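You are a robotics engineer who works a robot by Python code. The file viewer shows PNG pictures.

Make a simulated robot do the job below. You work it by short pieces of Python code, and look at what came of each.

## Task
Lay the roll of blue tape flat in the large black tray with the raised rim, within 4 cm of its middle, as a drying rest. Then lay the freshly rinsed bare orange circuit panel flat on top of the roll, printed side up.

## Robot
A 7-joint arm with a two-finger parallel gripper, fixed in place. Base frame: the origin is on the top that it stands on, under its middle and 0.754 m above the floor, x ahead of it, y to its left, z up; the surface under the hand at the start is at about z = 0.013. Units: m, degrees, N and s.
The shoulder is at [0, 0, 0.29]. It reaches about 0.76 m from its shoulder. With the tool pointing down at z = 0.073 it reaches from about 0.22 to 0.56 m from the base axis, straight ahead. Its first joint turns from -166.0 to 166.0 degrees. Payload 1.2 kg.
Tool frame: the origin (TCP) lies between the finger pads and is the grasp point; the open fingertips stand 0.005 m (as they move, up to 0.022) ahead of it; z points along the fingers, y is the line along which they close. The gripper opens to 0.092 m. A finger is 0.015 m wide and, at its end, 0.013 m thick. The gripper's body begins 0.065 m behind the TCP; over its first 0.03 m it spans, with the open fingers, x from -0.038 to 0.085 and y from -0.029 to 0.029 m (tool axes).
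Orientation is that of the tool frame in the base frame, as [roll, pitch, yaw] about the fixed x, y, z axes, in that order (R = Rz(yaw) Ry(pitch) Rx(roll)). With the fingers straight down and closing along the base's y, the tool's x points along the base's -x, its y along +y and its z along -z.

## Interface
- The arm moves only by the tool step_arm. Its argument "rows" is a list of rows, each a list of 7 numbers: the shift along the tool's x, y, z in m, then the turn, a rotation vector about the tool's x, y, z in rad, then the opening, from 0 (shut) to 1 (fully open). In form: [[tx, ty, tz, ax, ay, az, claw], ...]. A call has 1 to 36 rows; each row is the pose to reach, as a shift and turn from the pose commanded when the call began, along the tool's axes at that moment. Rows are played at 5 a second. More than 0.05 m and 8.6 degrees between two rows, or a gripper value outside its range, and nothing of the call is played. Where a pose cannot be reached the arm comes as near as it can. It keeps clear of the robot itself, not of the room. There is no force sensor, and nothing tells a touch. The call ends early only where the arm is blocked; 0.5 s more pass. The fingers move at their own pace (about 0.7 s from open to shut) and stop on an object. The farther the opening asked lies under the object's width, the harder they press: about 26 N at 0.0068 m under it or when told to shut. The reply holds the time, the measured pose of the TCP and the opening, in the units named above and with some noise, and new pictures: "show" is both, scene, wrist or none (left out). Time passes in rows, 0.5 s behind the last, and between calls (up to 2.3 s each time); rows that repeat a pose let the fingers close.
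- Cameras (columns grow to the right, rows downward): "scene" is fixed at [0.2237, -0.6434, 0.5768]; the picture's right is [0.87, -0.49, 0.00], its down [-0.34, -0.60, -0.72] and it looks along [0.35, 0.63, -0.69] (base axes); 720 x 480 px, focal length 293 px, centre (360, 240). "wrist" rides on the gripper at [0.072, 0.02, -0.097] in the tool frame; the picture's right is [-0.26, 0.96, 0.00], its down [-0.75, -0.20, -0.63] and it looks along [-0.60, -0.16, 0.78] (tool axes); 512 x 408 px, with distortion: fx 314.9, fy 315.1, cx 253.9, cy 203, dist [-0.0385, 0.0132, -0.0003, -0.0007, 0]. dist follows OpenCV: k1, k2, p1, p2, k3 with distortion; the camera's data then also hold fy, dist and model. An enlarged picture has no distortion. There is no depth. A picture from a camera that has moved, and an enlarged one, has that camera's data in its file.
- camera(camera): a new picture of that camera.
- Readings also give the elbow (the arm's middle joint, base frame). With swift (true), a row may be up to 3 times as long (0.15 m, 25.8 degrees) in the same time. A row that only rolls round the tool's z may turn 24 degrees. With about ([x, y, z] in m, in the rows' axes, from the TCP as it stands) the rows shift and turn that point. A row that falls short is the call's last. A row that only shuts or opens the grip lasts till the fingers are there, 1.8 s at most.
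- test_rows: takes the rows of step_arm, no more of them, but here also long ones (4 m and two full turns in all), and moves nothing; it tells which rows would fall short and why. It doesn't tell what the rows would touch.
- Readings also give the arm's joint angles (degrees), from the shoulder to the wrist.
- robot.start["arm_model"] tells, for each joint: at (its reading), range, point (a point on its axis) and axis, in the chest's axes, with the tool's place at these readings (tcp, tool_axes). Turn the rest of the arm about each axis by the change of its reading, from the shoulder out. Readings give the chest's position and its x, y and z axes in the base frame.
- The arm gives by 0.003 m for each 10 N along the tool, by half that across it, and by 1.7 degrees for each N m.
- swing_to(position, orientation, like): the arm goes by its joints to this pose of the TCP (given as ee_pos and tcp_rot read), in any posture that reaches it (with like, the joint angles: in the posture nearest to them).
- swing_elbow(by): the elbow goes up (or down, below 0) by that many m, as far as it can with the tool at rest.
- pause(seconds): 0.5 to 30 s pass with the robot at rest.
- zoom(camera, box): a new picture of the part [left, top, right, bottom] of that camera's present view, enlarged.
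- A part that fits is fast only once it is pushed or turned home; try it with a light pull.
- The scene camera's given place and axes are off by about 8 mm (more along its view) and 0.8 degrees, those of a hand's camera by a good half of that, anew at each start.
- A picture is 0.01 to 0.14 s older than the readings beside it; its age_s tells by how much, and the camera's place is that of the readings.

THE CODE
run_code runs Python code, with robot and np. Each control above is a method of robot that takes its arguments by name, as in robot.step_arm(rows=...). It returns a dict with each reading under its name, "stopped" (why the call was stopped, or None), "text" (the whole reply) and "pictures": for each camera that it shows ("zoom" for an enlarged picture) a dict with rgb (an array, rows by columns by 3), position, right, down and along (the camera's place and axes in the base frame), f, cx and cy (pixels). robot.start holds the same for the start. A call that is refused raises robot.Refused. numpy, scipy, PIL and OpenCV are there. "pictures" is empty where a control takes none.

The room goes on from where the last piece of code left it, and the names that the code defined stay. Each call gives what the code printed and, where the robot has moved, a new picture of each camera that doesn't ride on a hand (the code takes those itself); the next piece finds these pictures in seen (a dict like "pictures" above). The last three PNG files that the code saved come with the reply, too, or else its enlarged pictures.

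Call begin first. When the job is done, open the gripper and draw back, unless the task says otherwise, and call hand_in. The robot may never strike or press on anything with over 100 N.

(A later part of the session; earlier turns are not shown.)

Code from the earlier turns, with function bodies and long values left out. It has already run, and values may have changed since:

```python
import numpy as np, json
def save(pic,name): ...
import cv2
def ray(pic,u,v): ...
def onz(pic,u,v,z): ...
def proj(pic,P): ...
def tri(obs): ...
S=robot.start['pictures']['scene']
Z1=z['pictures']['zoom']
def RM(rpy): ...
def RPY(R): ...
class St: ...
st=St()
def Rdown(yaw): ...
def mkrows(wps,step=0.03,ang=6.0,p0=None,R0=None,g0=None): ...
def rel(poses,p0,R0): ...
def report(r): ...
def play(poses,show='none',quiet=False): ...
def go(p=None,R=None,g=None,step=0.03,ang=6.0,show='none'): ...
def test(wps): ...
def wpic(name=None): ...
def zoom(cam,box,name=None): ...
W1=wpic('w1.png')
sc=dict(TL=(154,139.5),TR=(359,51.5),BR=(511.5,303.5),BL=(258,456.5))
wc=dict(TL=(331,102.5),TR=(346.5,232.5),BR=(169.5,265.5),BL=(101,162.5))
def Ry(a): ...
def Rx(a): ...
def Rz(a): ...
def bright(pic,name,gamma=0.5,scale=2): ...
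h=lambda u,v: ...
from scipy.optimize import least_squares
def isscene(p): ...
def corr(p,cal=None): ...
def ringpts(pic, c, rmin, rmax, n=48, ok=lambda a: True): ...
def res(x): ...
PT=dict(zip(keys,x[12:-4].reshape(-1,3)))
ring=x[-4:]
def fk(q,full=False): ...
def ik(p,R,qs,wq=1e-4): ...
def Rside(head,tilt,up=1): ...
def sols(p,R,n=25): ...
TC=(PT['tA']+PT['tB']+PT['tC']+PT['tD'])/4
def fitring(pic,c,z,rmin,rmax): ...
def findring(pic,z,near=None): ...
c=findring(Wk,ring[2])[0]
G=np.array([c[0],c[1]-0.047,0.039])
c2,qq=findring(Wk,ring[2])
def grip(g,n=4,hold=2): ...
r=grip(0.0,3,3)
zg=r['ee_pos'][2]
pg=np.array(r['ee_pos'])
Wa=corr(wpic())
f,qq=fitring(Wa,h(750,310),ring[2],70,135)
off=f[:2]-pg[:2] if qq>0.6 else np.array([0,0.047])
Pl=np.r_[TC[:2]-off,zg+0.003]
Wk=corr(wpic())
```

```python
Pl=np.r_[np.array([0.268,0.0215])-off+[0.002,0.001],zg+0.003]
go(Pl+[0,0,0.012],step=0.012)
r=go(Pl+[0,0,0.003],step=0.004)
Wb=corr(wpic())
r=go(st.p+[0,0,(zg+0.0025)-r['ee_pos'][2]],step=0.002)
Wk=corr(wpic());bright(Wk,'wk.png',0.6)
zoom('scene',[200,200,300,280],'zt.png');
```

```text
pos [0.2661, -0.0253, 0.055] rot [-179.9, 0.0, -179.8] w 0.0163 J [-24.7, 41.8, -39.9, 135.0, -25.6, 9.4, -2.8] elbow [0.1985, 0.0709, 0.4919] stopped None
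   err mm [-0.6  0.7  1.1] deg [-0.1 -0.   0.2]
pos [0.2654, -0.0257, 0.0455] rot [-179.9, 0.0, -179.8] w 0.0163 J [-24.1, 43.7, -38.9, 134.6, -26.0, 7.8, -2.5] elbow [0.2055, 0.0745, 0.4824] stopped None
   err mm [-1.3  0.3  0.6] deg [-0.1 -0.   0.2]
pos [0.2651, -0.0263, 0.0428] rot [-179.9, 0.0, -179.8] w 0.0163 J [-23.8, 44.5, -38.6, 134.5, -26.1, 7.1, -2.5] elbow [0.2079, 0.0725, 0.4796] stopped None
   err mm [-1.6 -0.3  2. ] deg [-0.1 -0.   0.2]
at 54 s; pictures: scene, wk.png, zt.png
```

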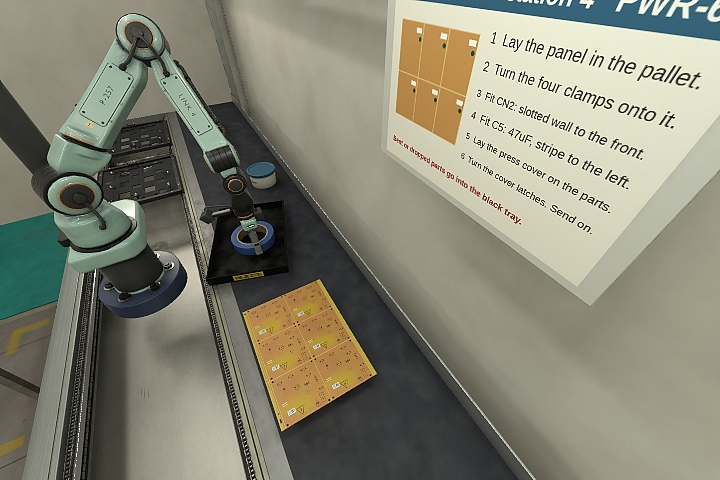

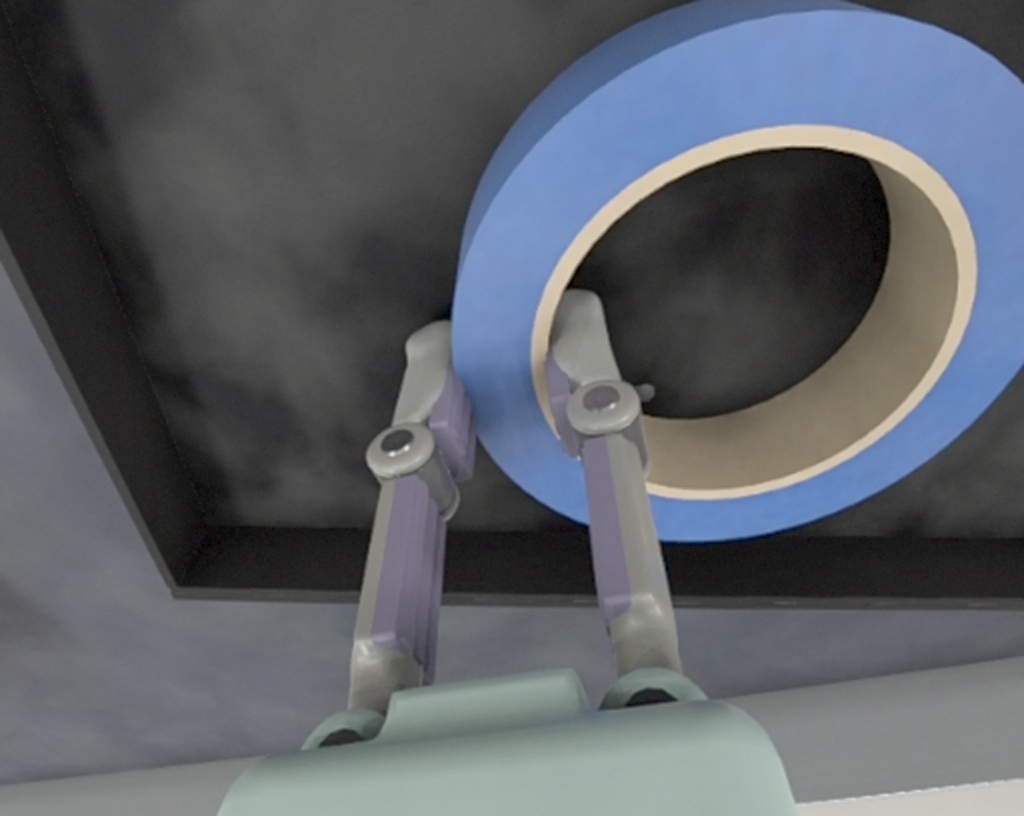

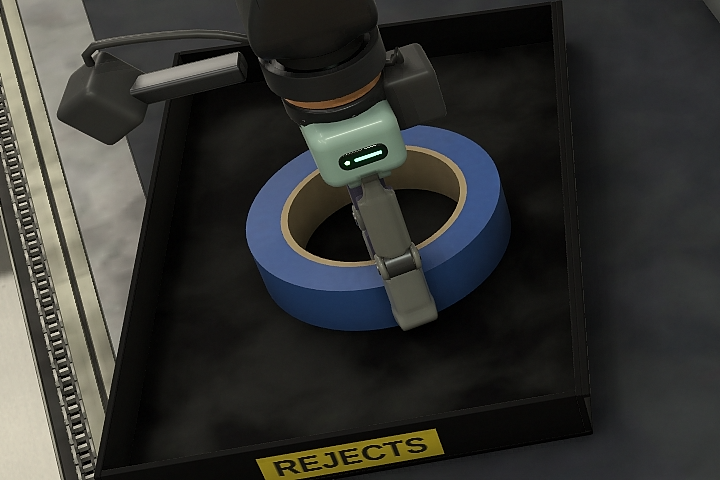

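```python
go(st.p+[0,0,-0.001])
grip(0.5,5,2)
Wb=corr(wpic());bright(Wb,'wb.png',0.6)
go(st.p+[0,0,0.05],step=0.012)
go([0.25,0.03,0.20],Rdown(0)@Ry(12),1.0)
Wc=corr(wpic());bright(Wc,'wc.png',0.6)
ZT2=corr(zoom('scene',[200,200,300,280],'zt.png'))
for z in (0.037,0.039,0.041): print(z,findring(Wc,z),fitring(Wb,h(750,310),z,70,135))
```

```text
pos [0.2655, -0.028, 0.0415] rot [179.9, 0.0, -179.8] w 0.0163 J [-23.6, 44.6, -38.6, 134.5, -26.3, 7.0, -2.6] elbow [0.2062, 0.0704, 0.4791] stopped None
   err mm [-1.2 -2.   1.7] deg [0.1 0.  0.2]
pos [0.2656, -0.0268, 0.0407] rot [179.9, 0.0, -179.8] w 0.0459 J [-23.6, 44.9, -38.4, 134.4, -26.3, 6.8, -2.6] elbow [0.2106, 0.0718, 0.4787] stopped None
   err mm [-1.1 -0.8  0.9] deg [0.1 0.  0.2]
pos [0.2656, -0.0246, 0.0903] rot [179.9, 0.0, -179.8] w 0.0459 J [-27.0, 33.4, -42.2, 135.7, -22.8, 17.0, -3.4] elbow [0.168, 0.0644, 0.5172] stopped None
   err mm [-1.1  1.4  0.5] deg [0.1 0.  0.2]
pos [0.2496, 0.028, 0.2026] rot [-179.9, -11.9, 179.9] w 0.0921 J [-41.3, 13.9, -42.7, 125.7, -15.9, 55.0, 10.7] elbow [0.0825, 0.0448, 0.5678] stopped None
   err mm [-0.4 -2.   2.6] deg [-0.1  -0.1  -0.08]
0.037 (array([0.27  , 0.0197, 0.0415]), np.float64(1.0)) (array([0.2706, 0.0216, 0.0423]), np.float64(0.9444444444444444))
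0.039 (array([0.2694, 0.0199, 0.0412]), np.float64(1.0)) (array([0.2691, 0.021 , 0.0415]), np.float64(0.9444444444444444))
0.041 (array([0.2689, 0.0201, 0.0409]), np.float64(1.0)) (array([0.2675, 0.0205, 0.0406]), np.float64(0.9444444444444444))
at 59 s; pictures: scene, wb.png, wc.png, zt.png
```

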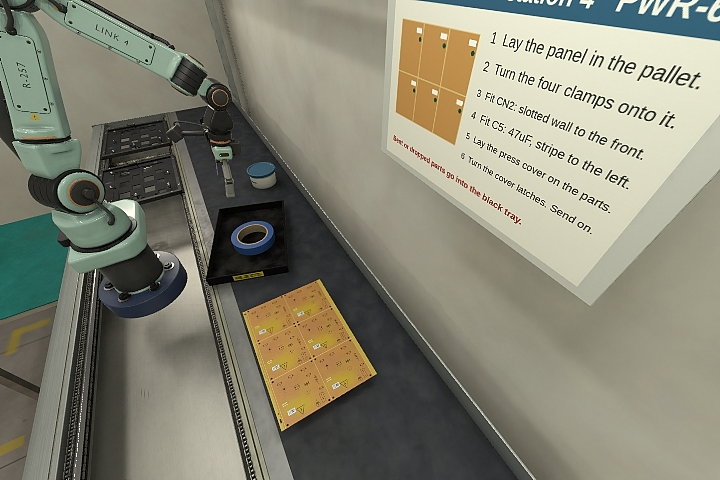

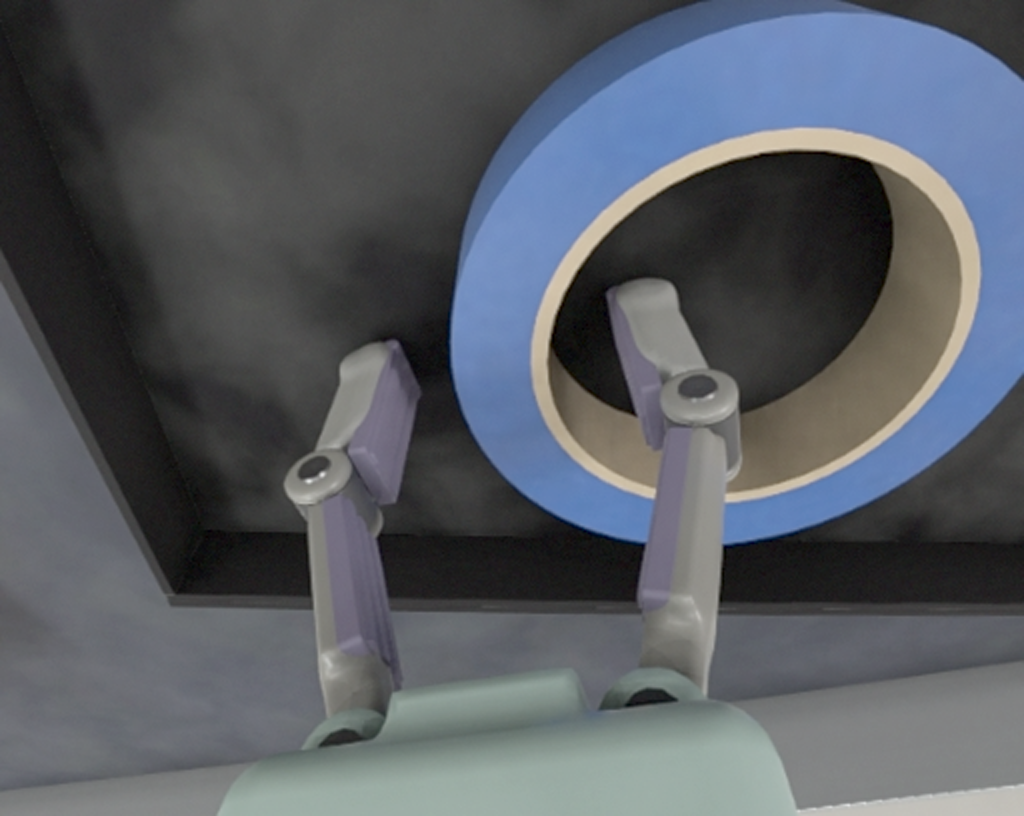

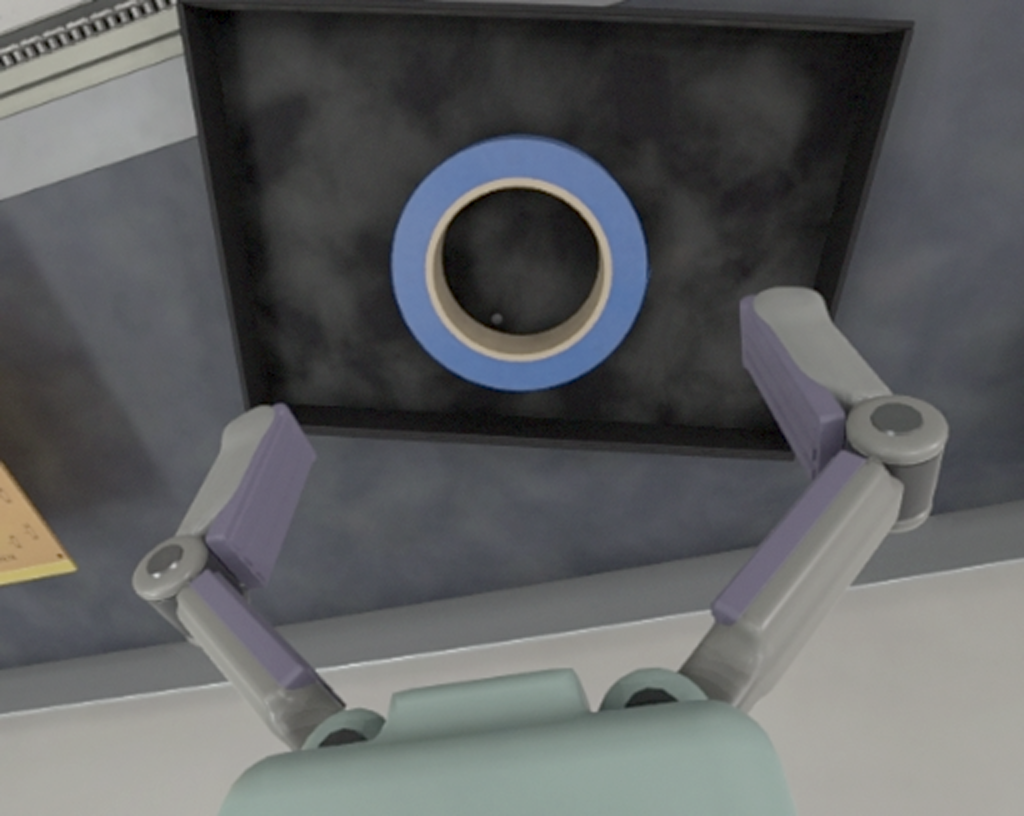

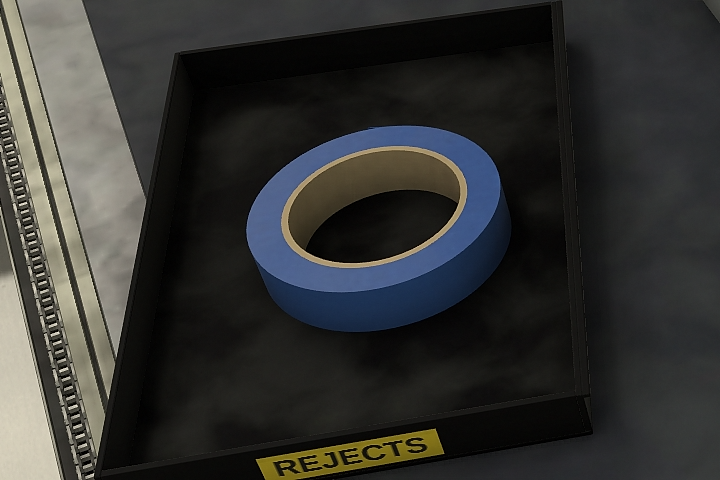

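```python
TAPE=np.array([0.2693,0.0201,0.0387])
wps=[([0.27,-0.02,0.24],Rdown(60),0.45),([0.27,-0.07,0.24],Rx(-20)@Rdown(120),None),([0.27,-0.12,0.22],Rx(-45)@Rdown(165),None),([0.27,-0.14,0.18],Rside(-90,25),None)]
test(wps)
test(wps+[([0.27,-0.14,0.11],Rside(-90,10),None),([0.27,-0.24,0.08],Rside(-90,8),None)])
```

```text
every row is in reach
every row is in reach
at 59 s; pictures: scene
```

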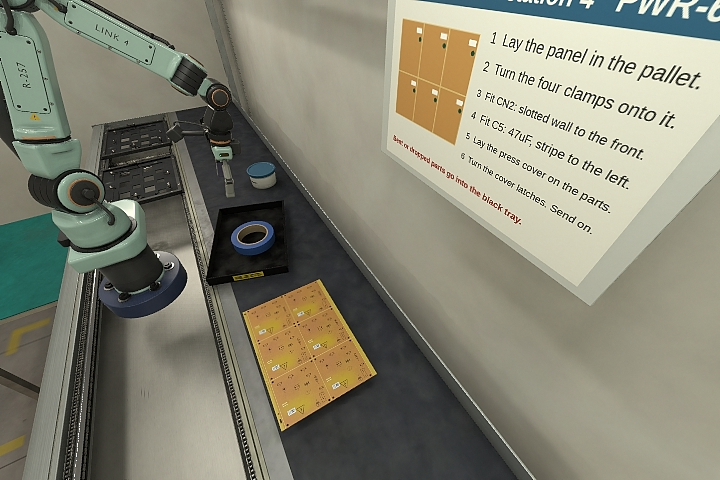

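```python
for wp in wps: play(mkrows([wp]))
Wk=corr(wpic());bright(Wk,'wk.png',0.7)
```

```text
pos [0.2693, -0.0202, 0.2408] rot [180.0, 0.2, -120.1] w 0.0419 J [-43.1, 2.4, -49.1, 126.3, -3.2, 52.1, -63.4] elbow [0.0392, 0.0042, 0.5796] stopped None
   err mm [-0.7 -0.2  0.8] deg [ 0.17 -0.1  -0.1 ]
pos [0.2688, -0.071, 0.2422] rot [169.7, -17.0, -58.5] w 0.0419 J [-55.0, 6.4, -54.5, 127.3, 21.6, 47.1, -135.5] elbow [0.0483, 0.0253, 0.5759] stopped None
   err mm [-1.2 -1.   2.2] deg [ 0.2   0.11 -0.06]
pos [0.2682, -0.121, 0.2205] rot [136.0, -10.2, -11.1] w 0.0419 J [-69.4, 45.4, -83.5, 133.0, -0.8, 32.8, -172.6] elbow [0.101, 0.1863, 0.4892] stopped None
   err mm [-1.8 -1.   0.5] deg [ 0.07  0.34 -0.37]
pos [0.2698, -0.1418, 0.1821] rot [115.1, -0.1, 0.0] w 0.0419 J [-66.9, 70.6, -73.6, 134.3, -1.1, 23.7, -171.7] elbow [0.1343, 0.2424, 0.378] stopped None
   err mm [-0.2 -1.8  2.1] deg [ 0.1 -0.1  0. ]
at 69 s; pictures: scene, wk.png
```

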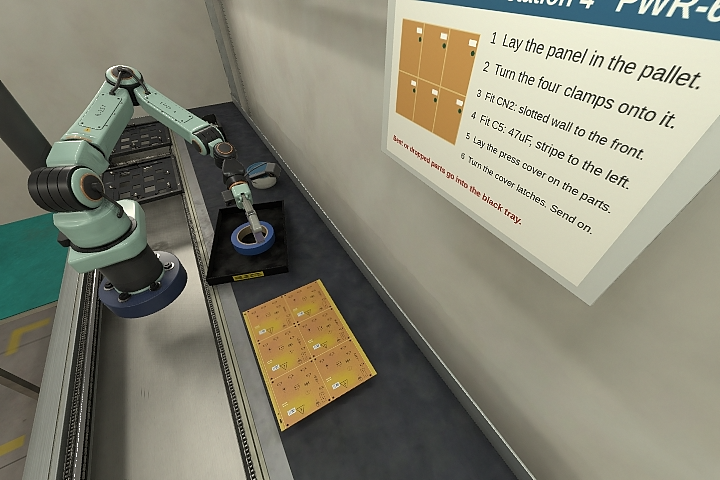

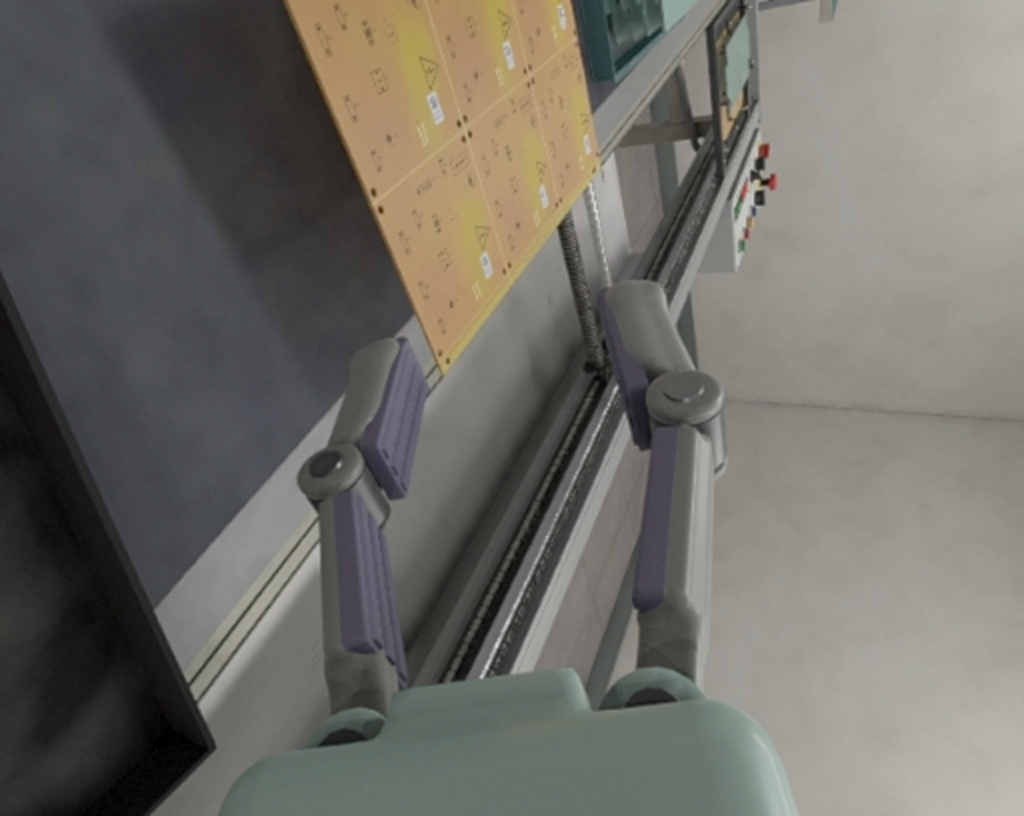

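```python
wps=[([0.28,-0.14,0.10],Rside(-85,12),None)]
test(wps);play(mkrows(wps,step=0.015))
Wu=corr(wpic());bright(Wu,'wk.png',0.6)
ZA=corr(zoom('scene',[150,130,330,290],'zt.png'))
print(fk(st.last['joint angles'],True)[2:])
```

```text
every row is in reach
pos [0.2791, -0.1405, 0.1008] rot [102.0, 0.3, 5.1] w 0.0419 J [-67.1, 91.6, -56.3, 126.7, 3.7, 22.5, -151.4] elbow [0.1352, 0.2568, 0.2649] stopped None
   err mm [-0.9 -0.5  0.8] deg [-0.03  0.3   0.1 ]
(array([[-0.0004,  0.0003,  0.1908],
       [-0.0004,  0.0003,  0.2908],
       [ 0.0335,  0.0805,  0.2884],
       [ 0.1353,  0.2572,  0.266 ],
       [ 0.2396,  0.096 ,  0.163 ],
       [ 0.2618,  0.051 ,  0.1428],
       [ 0.2678, -0.0172,  0.1281]]), array([[ 0.    ,  0.    , -1.    ],
       [-0.9212,  0.3892,  0.    ],
       [ 0.389 ,  0.9208, -0.0279],
       [-0.5201,  0.1946, -0.8316],
       [-0.7663, -0.5362,  0.3538],
       [-0.4946,  0.1411, -0.8576],
       [ 0.0853, -0.9741, -0.2095]]))
at 71 s; pictures: scene, wk.png, zt.png
```

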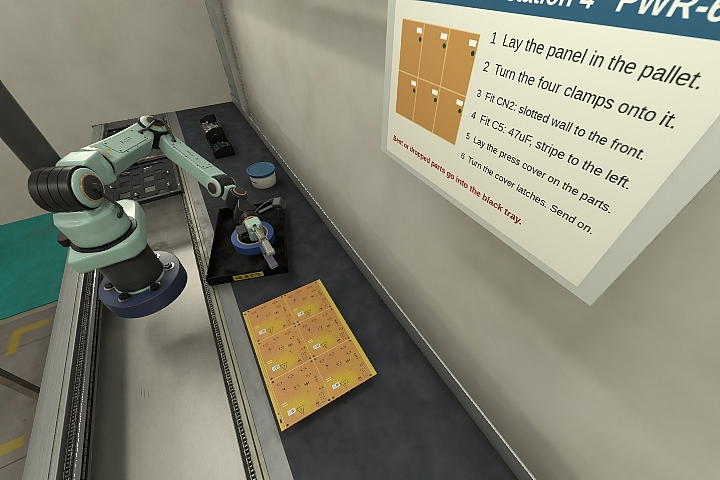

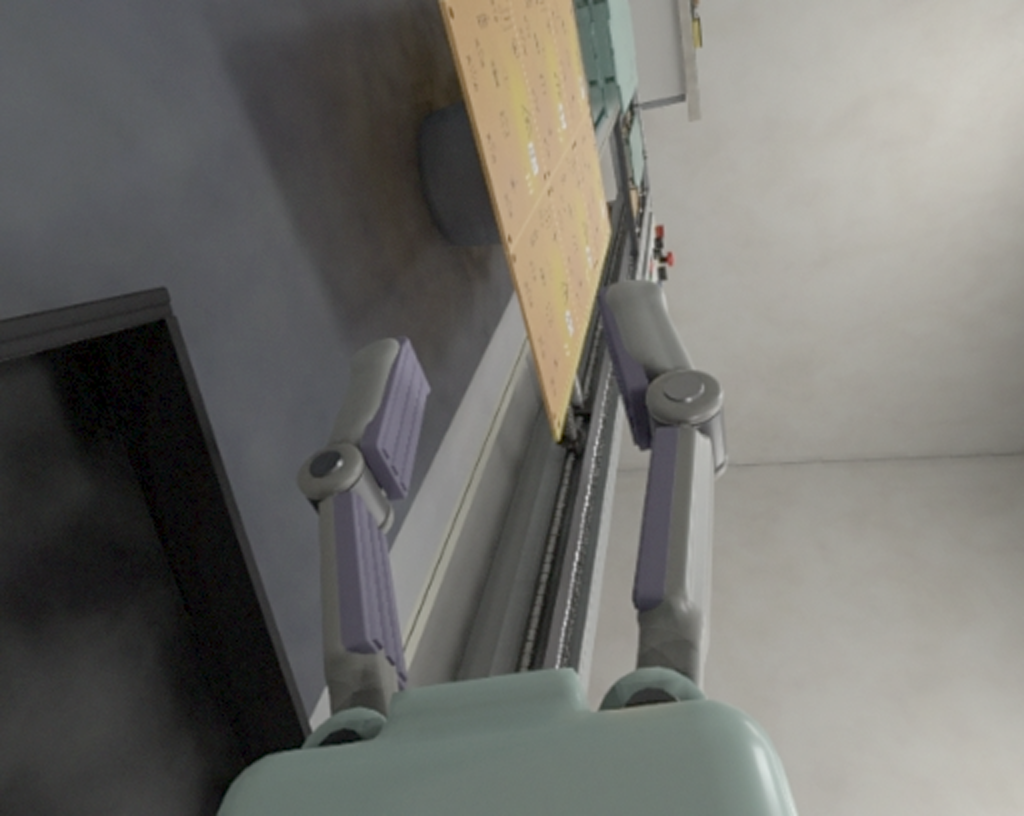

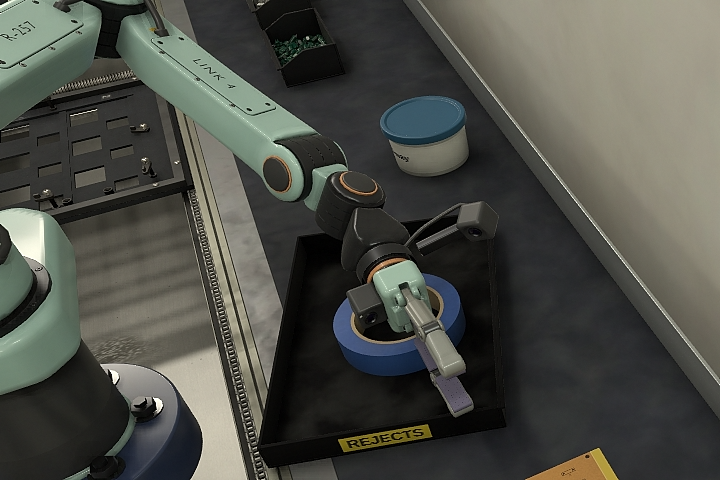

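```python
for k in ['pTL','pTR','pBL','pBR','tD']: print(k,proj(Wu,PT[k])*2+0.5)
B=np.array([onz(Wu,*h(u,v),0.012) for u,v in[(430,114),(421,130),(419,160),(425,200),(437,230),(452,244)]]);print(B)
s=least_squares(lambda x:np.linalg.norm(B[:,:2]-x[:2],axis=1)-x[2],[0.27,-0.36,0.04]);print('support',s.x,s.fun)
Zu=corr(zoom('wrist',[180,0,380,260],'zu.png'))
Sz=corr(zoom('scene',[230,260,410,440]))
print('panel diff vs start',np.abs(Sz['rgb'][60:].astype(int)-Z1['rgb'][60:].astype(int)).max(2).mean())
# finger geometry in tool frame from the wrist picture
pm=np.array(st.last['ee_pos']);Rm=RM(st.last['tcp_rot'])
def tool_on_x(pic,u,v,xv,pm,Rm):
    o,d=ray(pic,u,v);o=Rm.T@(o-pm);d=Rm.T@d;return o+d*(xv-o[0])/d[0]
for n,(u,v),xv in[('lo tip near',(407,338),0.0075),('lo tip far',(430,387),-0.0075),('lo pad back near',(378,455),0.0075),('lo pad back far',(406,495),-0.0075),('lo knuckle',(327,464),0.011),('lo knuckle out',(299,480),0.009),('lo tip out',(355,355),0.0075),('up tip',(600,290),0.0075),('up knuckle',(686,387),0.011)]:
    print(n,tool_on_x(Wu,*h(u,v),xv,pm,Rm))
```

```text
pTL [553.0084 444.5421]
pTR [434.8134 -24.4693]
pBL [607.3472 234.0861]
pBR [561.3221 -43.3537]
tD [162.5163 295.8125]
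[[ 0.3044 -0.3636  0.012 ]
 [ 0.3007 -0.3464  0.012 ]
 [ 0.2901 -0.3333  0.012 ]
 [ 0.2732 -0.3258  0.012 ]
 [ 0.257  -0.3286  0.012 ]
 [ 0.2443 -0.3415  0.012 ]]
support [ 0.2711 -0.3593  0.0329] [ 0.0007 -0.0006 -0.0008  0.0006  0.0009 -0.0008]
panel diff vs start 2.619517195767196
lo tip near [ 0.0075 -0.0233  0.0227]
lo tip far [-0.0075 -0.0233  0.0235]
lo pad back near [ 0.0075 -0.0238 -0.0153]
lo pad back far [-0.0075 -0.0249 -0.0112]
lo knuckle [ 0.011  -0.0312 -0.019 ]
lo knuckle out [ 0.009  -0.0375 -0.0193]
lo tip out [ 0.0075 -0.0356  0.0208]
up tip [0.0075 0.0207 0.0232]
up knuckle [ 0.011   0.03   -0.0188]
at 71 s; pictures: zu.png
```

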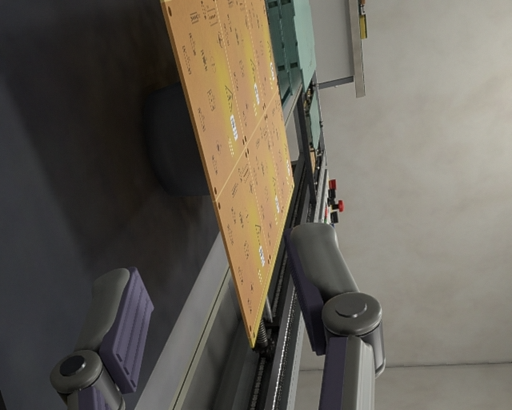

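```python
wps=[([0.2705,-0.18,0.09],Rside(-90,8),None),([0.2705,-0.208,0.081],Rside(-90,4),None)]
test(wps+[([0.2705,-0.252,0.081],None,None)]);r=play(mkrows(wps,step=0.01,ang=2))
Wv=corr(wpic());bright(Wv,'wk.png',0.7)
ZA=corr(zoom('scene',[200,190,350,330],'zt.png'))
print(fk(st.last['joint angles'],True)[2])
```

```text
every row is in reach
pos [0.2682, -0.2077, 0.0832] rot [94.3, -0.1, -0.1] w 0.0419 J [-55.8, 103.1, -54.6, 120.2, 7.0, 22.2, -146.6] elbow [0.175, 0.2189, 0.2084] stopped None
   err mm [-2.3  0.3  2.2] deg [ 0.3 -0.1 -0.1]
[[-0.0004  0.0003  0.1908]
 [-0.0004  0.0003  0.2908]
 [ 0.0473  0.0704  0.2711]
 [ 0.1765  0.2169  0.2081]
 [ 0.2522  0.036   0.1131]
 [ 0.2691 -0.0132  0.0982]
 [ 0.2689 -0.083   0.0932]]
at 73 s; pictures: scene, wk.png, zt.png
```

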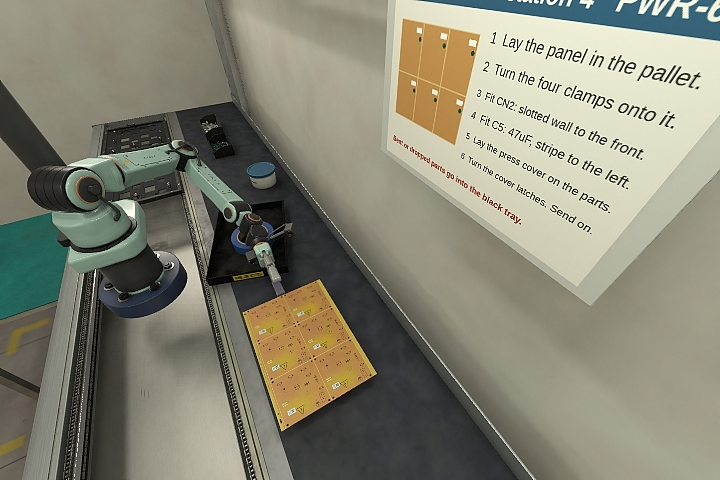

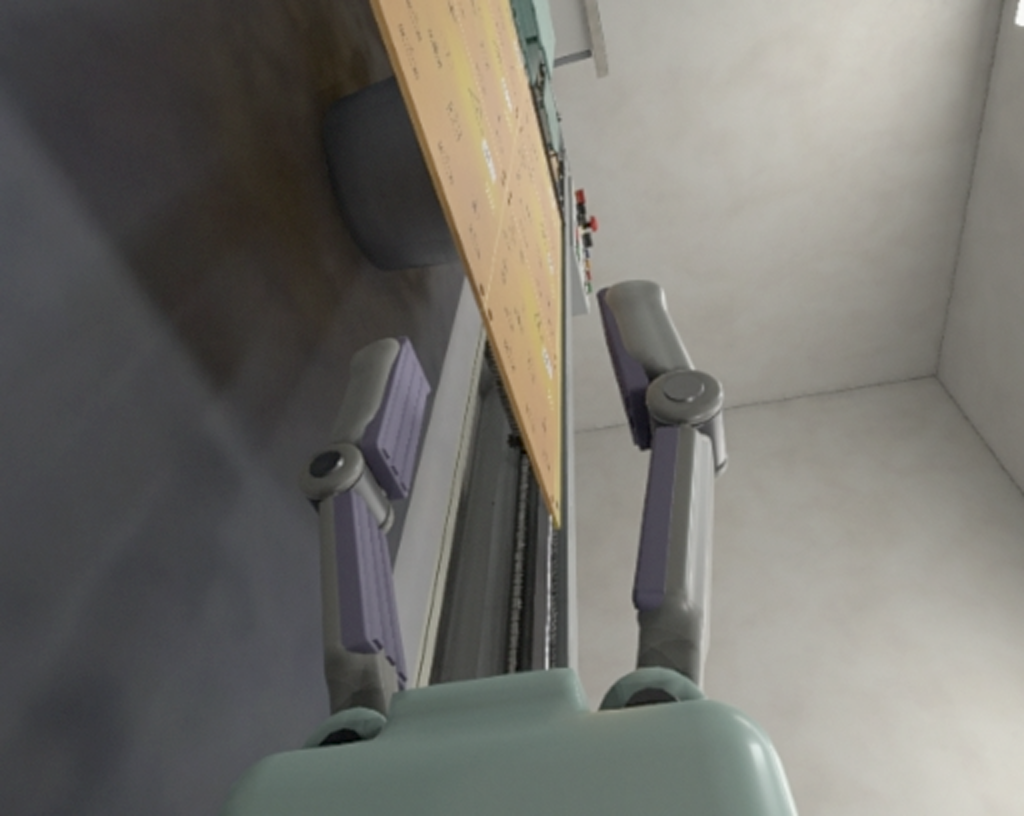

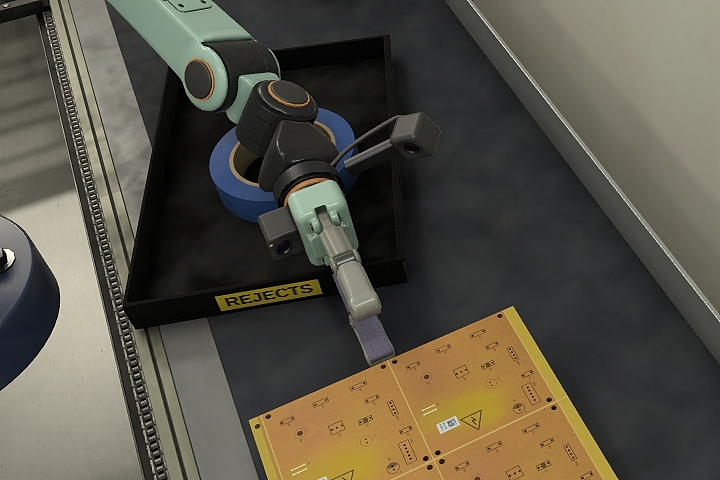

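```python
pm=np.array(st.last['ee_pos']);Rm=RM(st.last['tcp_rot'])
def ony(pic,u,v,y):
    o,d=ray(pic,u,v);return o+d*(y-o[1])/d[1]
for u,v in[(378,0),(487,312),(559,526)]:
    Q=ony(Wv,*h(u,v),-0.243);print(Q,Rm.T@(Q-pm))
print(tri([(Wv,*h(559,526)),(Wu,*h(558,442)),(corr(W1),*wc['TL']),(corr(Z1),*sc['TL'])]))
r=go([0.2725,-0.252,0.079],step=0.008)
Wv2=corr(wpic());bright(Wv2,'wk.png',0.7)
ZA=corr(zoom('scene',[240,260,320,330],'zt.png'))
```

```text
[ 0.3363 -0.243   0.0754] [ 0.0682 -0.0053  0.0357]
[ 0.2699 -0.243   0.0757] [ 0.0017 -0.0048  0.0358]
[ 0.1886 -0.243   0.0753] [-0.0795 -0.005   0.0359]
(array([ 0.1864, -0.2439,  0.0737]), [array([-1.8,  1.4]), array([0.8, 0.4]), array([-0.9,  1.6]), array([-0.8, -0.1])])
pos [0.271, -0.2531, 0.0817] rot [94.3, -0.1, -0.1] w 0.0419 J [-48.1, 106.6, -57.1, 118.2, 7.4, 15.8, -147.2] elbow [0.2002, 0.1889, 0.1916] stopped None
   err mm [-1.5 -1.1  2.7] deg [ 0.3 -0.1 -0.1]
at 75 s; pictures: scene, wk.png, zt.png
```

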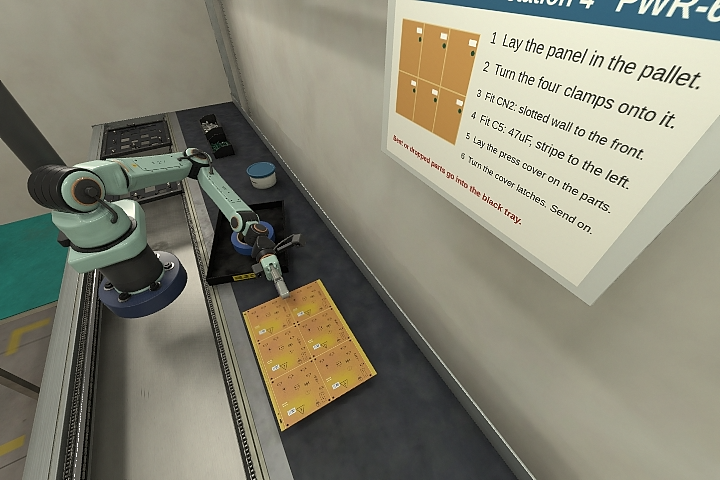

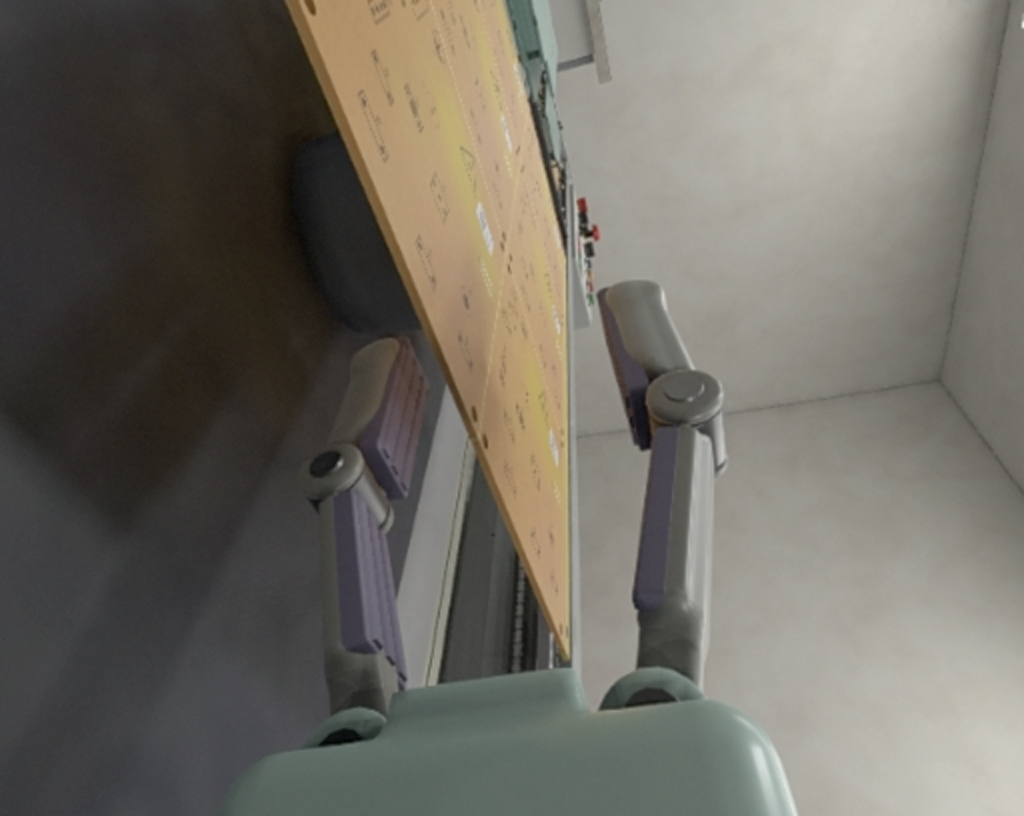

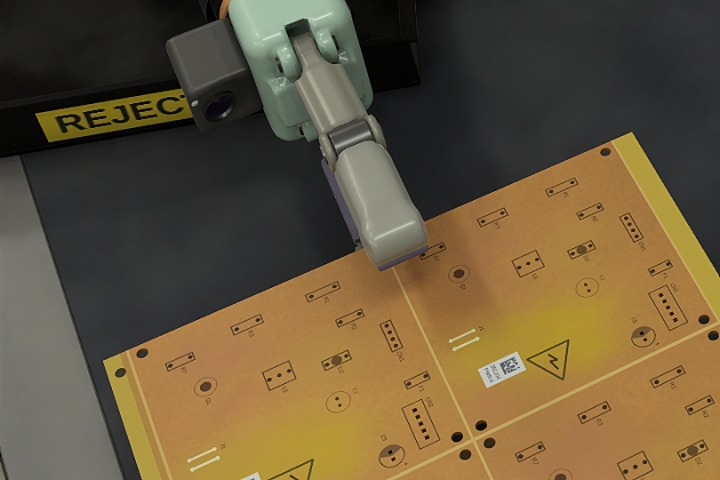

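```python
pm=np.array(st.last['ee_pos']);Rm=RM(st.last['tcp_rot'])
Q,e=tri([(Wv,*h(486,312)),(Wv2,*h(477,435)),(ZA,389,261)]);print(Q,e,Rm.T@(Q-pm))
Q=tool_on_x(Wv2,*h(477,435),0.0,pm,Rm);print(Q)
r=go(st.p+[0,0,0.0055],step=0.003)
grip(0.2,5,1)
Wk=corr(wpic());bright(Wk,'wa.png',0.7)
```

```text
[ 0.2675 -0.25    0.073 ] [array([-1.9, -2.4]), array([-1.2, -3.6]), array([-10. ,  -1.9])] [-0.0035 -0.0089 -0.0024]
[ 0.    -0.007 -0.009]
pos [0.2724, -0.2528, 0.0854] rot [94.3, -0.1, -0.1] w 0.0419 J [-48.1, 106.1, -57.7, 118.9, 7.2, 15.4, -147.9] elbow [0.2009, 0.1866, 0.1947] stopped None
   err mm [-0.1 -0.8  0.9] deg [ 0.3 -0.1 -0.1]
pos [0.2715, -0.2526, 0.0856] rot [93.9, 0.0, -0.2] w 0.0187 J [-48.2, 106.3, -57.7, 118.8, 7.4, 15.6, -148.0] elbow [0.2015, 0.1877, 0.1951] stopped None
   err mm [-1.  -0.6  1.1] deg [-0.1  0.  -0.2]
at 77 s; pictures: scene, wa.png
```

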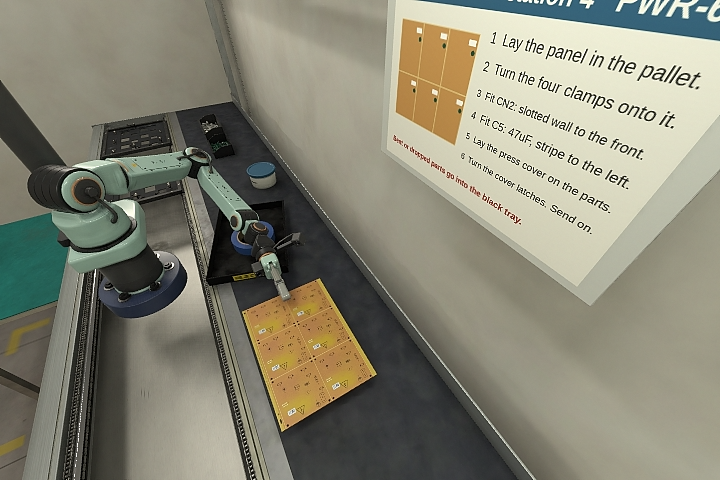

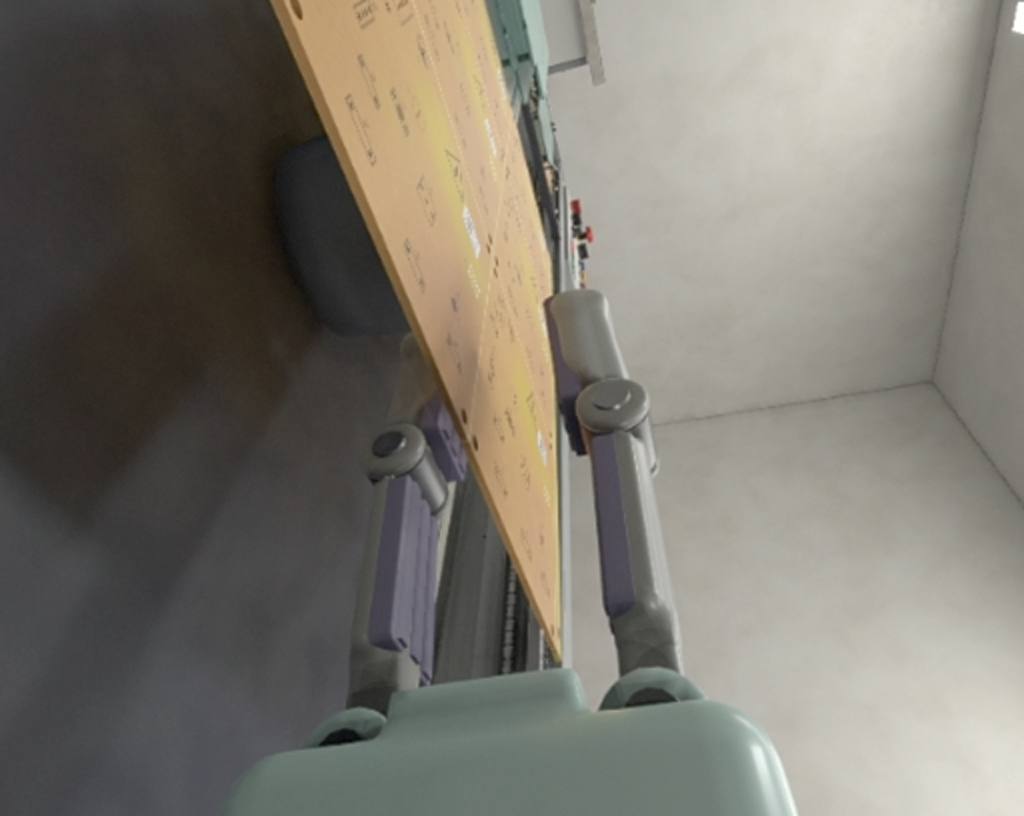

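```python
grip(0.0,5,4)
Wg=corr(wpic());bright(Wg,'wa.png',0.7)
r=go(st.p+[0,0,0.035],step=0.006)
Wh=corr(wpic());bright(Wh,'wk.png',0.7)
ZA=corr(zoom('scene',[220,240,400,440],'zt.png'))
```

```text
pos [0.2715, -0.2527, 0.0852] rot [93.9, 0.0, -0.2] w 0.0018 J [-48.2, 106.2, -57.6, 118.8, 7.4, 15.6, -148.0] elbow [0.2015, 0.1877, 0.1951] stopped None
   err mm [-1.  -0.7  0.7] deg [-0.1  0.  -0.2]
pos [0.272, -0.2531, 0.1207] rot [94.2, 0.0, 0.0] w 0.0018 J [-48.7, 102.3, -61.7, 123.4, 6.5, 12.8, -152.7] elbow [0.205, 0.1958, 0.2185] stopped None
   err mm [-0.5 -1.1  1.2] deg [ 0.2  0.  -0. ]
at 82 s; pictures: scene, wa.png, wk.png, zt.png
```

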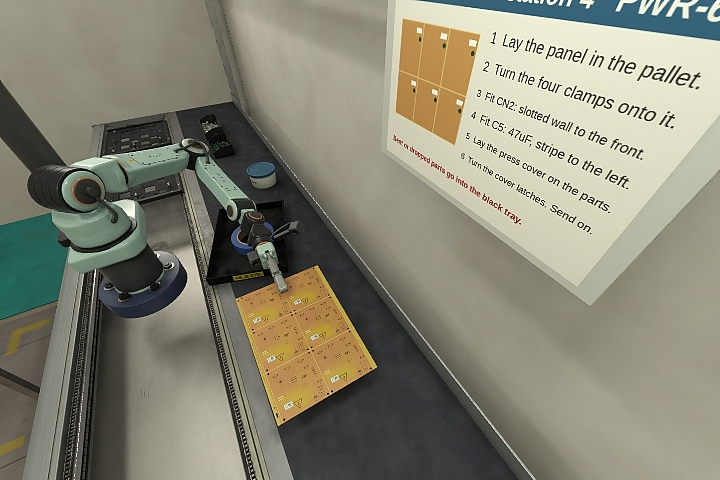

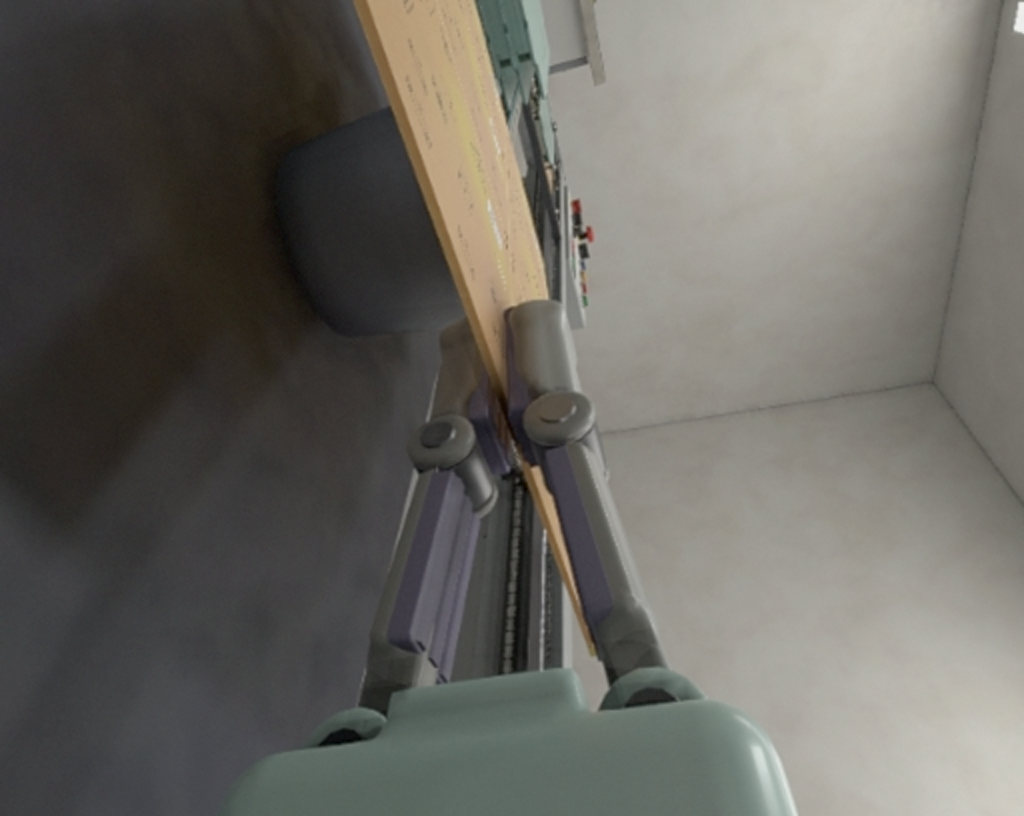

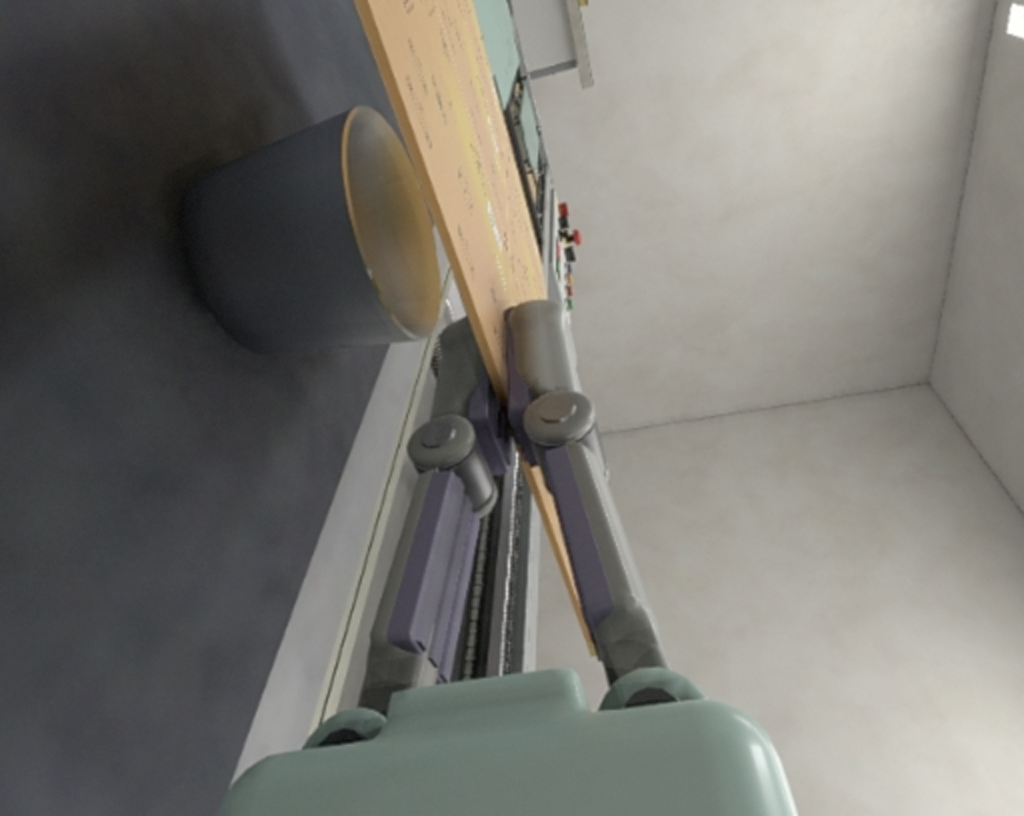

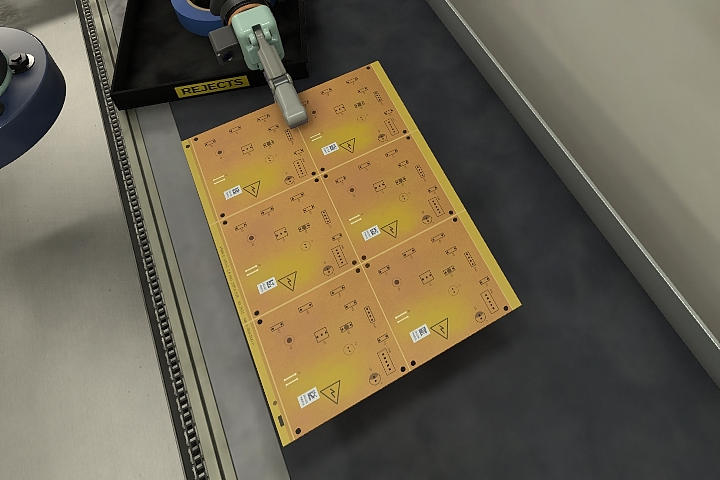

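```python
def panel_corners(pic):
    im=np.asarray(pic['rgb']).astype(np.float32)
    f=im[...,0]-im[...,2]
    m=((f>45)&(im[...,0]>120)).astype('uint8')
    m=cv2.morphologyEx(m,cv2.MORPH_CLOSE,np.ones((3,3)))
    cs,_=cv2.findContours(m,cv2.RETR_EXTERNAL,cv2.CHAIN_APPROX_NONE);c=max(cs,key=cv2.contourArea)
    hull=cv2.convexHull(c)
    for e in np.arange(2,40,1.0):
        q=cv2.approxPolyDP(hull,e,True)[:,0].astype(float)
        if len(q)<=4:break
    c=c[:,0].astype(float);L=[];cen=q.mean(0)
    for i in range(4):
        a,b=q[i],q[(i+1)%4];d=(b-a)/np.linalg.norm(b-a);n=np.array([-d[1],d[0]])
        if n@(a-cen)<0:n=-n
        t=(c-a)@d;s=(np.abs((c-a)@n)<3)&(t>5)&(t<np.linalg.norm(b-a)-5)
        vx,vy,x0,y0=cv2.fitLine(c[s].astype('f4'),cv2.DIST_HUBER,0,0.01,0.01).ravel()
        nn=np.array([-vy,vx]);nn=nn if nn@n>0 else -nn
        L.append((nn,nn@[x0,y0]+0.3))
    return np.array([np.linalg.solve([L[i-1][0],L[i][0]],[L[i-1][1],L[i][1]]) for i in range(4)])
LOC=np.array([[-0.084,0.0008,-0.009],[0.084,0.0008,-0.009],[0.084,0.0008,0.226],[-0.084,0.0008,0.226]])
HV=[]
def handview(name=None):
    pm=np.array(st.last['ee_pos']);Rm=RM(st.last['tcp_rot'])
    uv=np.array([proj(corr(S),pm+Rm@l) for l in LOC])
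    box=[int(uv[:,0].min()-12),int(uv[:,1].min()-12),int(uv[:,0].max()+12),int(min(480,uv[:,1].max()+12))]
    z=zoom('scene',box,name);cs=panel_corners(z)
    pr=np.array([proj(corr(z),pm+Rm@l) for l in LOC])
    cs=np.array([cs[np.argmin(np.linalg.norm(cs-p,axis=1))] for p in pr])
    HV.append((z,cs,pm,Rm));print('corner residual px',np.round(cs-pr,1).tolist(),'f',z['f'])
handview()
wps=[([0.272,-0.22,0.16],Rside(-90,5),None),([0.28,-0.08,0.16],Rside(-95,8),None),([0.29,0.04,0.16],Rside(-102,12),None),([0.298,0.122,0.16],Rside(-107,15),None)]
test(wps+[([0.298,0.122,0.08],Rside(-107,15),None),([0.30,0.14,0.055],Rside(-107,28),None)])
for wp in wps:
    play(mkrows([wp],step=0.012,ang=2));handview('zt.png')
Wk=corr(wpic());bright(Wk,'wk.png',0.7)
```

```text
corner residual px [[-2.5, 3.3], [-3.1, 2.3], [-4.2, 4.9], [-2.3, 4.9]] f 764.1
every row is in reach
pos [0.27, -0.2206, 0.1625] rot [94.9, 0.0, 0.0] w 0.0018 J [-55.6, 95.4, -66.4, 129.6, 4.5, 14.8, -158.7] elbow [0.1841, 0.2216, 0.2489] stopped None
   err mm [-2.  -0.6  2.5] deg [-0.1 -0.  -0. ]
corner residual px [[-2.0, 5.8], [-2.8, 3.8], [-3.5, 7.5], [-0.7, 8.6]] f 794.3
pos [0.278, -0.08, 0.1614] rot [97.9, -0.2, -4.9] w 0.0018 J [-74.0, 85.0, -64.3, 120.3, 3.3, 48.3, -158.0] elbow [0.1052, 0.2682, 0.3027] stopped None
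   err mm [-2.  -0.   1.4] deg [-0.12 -0.19  0.1 ]
corner residual px [[-2.1, 5.3], [-2.7, 2.8], [-1.2, 7.3], [1.5, 9.8]] f 1018.8
pos [0.2883, 0.0396, 0.1617] rot [101.9, -0.1, -12.0] w 0.0018 J [-76.1, 78.6, -60.8, 99.4, 2.0, 78.8, -153.2] elbow [0.0932, 0.2693, 0.3324] stopped None
   err mm [-1.7 -0.4  1.7] deg [-0.12 -0.08 -0.  ]
corner residual px [[-3.8, 4.1], [-4.1, 2.4], [-2.9, 7.8], [-0.1, 9.2]] f 1201.7
pos [0.2986, 0.1217, 0.1608] rot [105.2, -0.1, -17.1] w 0.0018 J [-70.9, 76.9, -54.1, 78.5, 2.8, 98.7, -147.2] elbow [0.1159, 0.2618, 0.3405] stopped None
   err mm [ 0.6 -0.3  0.8] deg [ 0.16 -0.15 -0.1 ]
corner residual px [[-3.3, 4.4], [-4.0, 2.4], [-1.3, 6.4], [0.7, 8.8]] f 1314.0
at 91 s; pictures: scene, zt.png, wk.png
```

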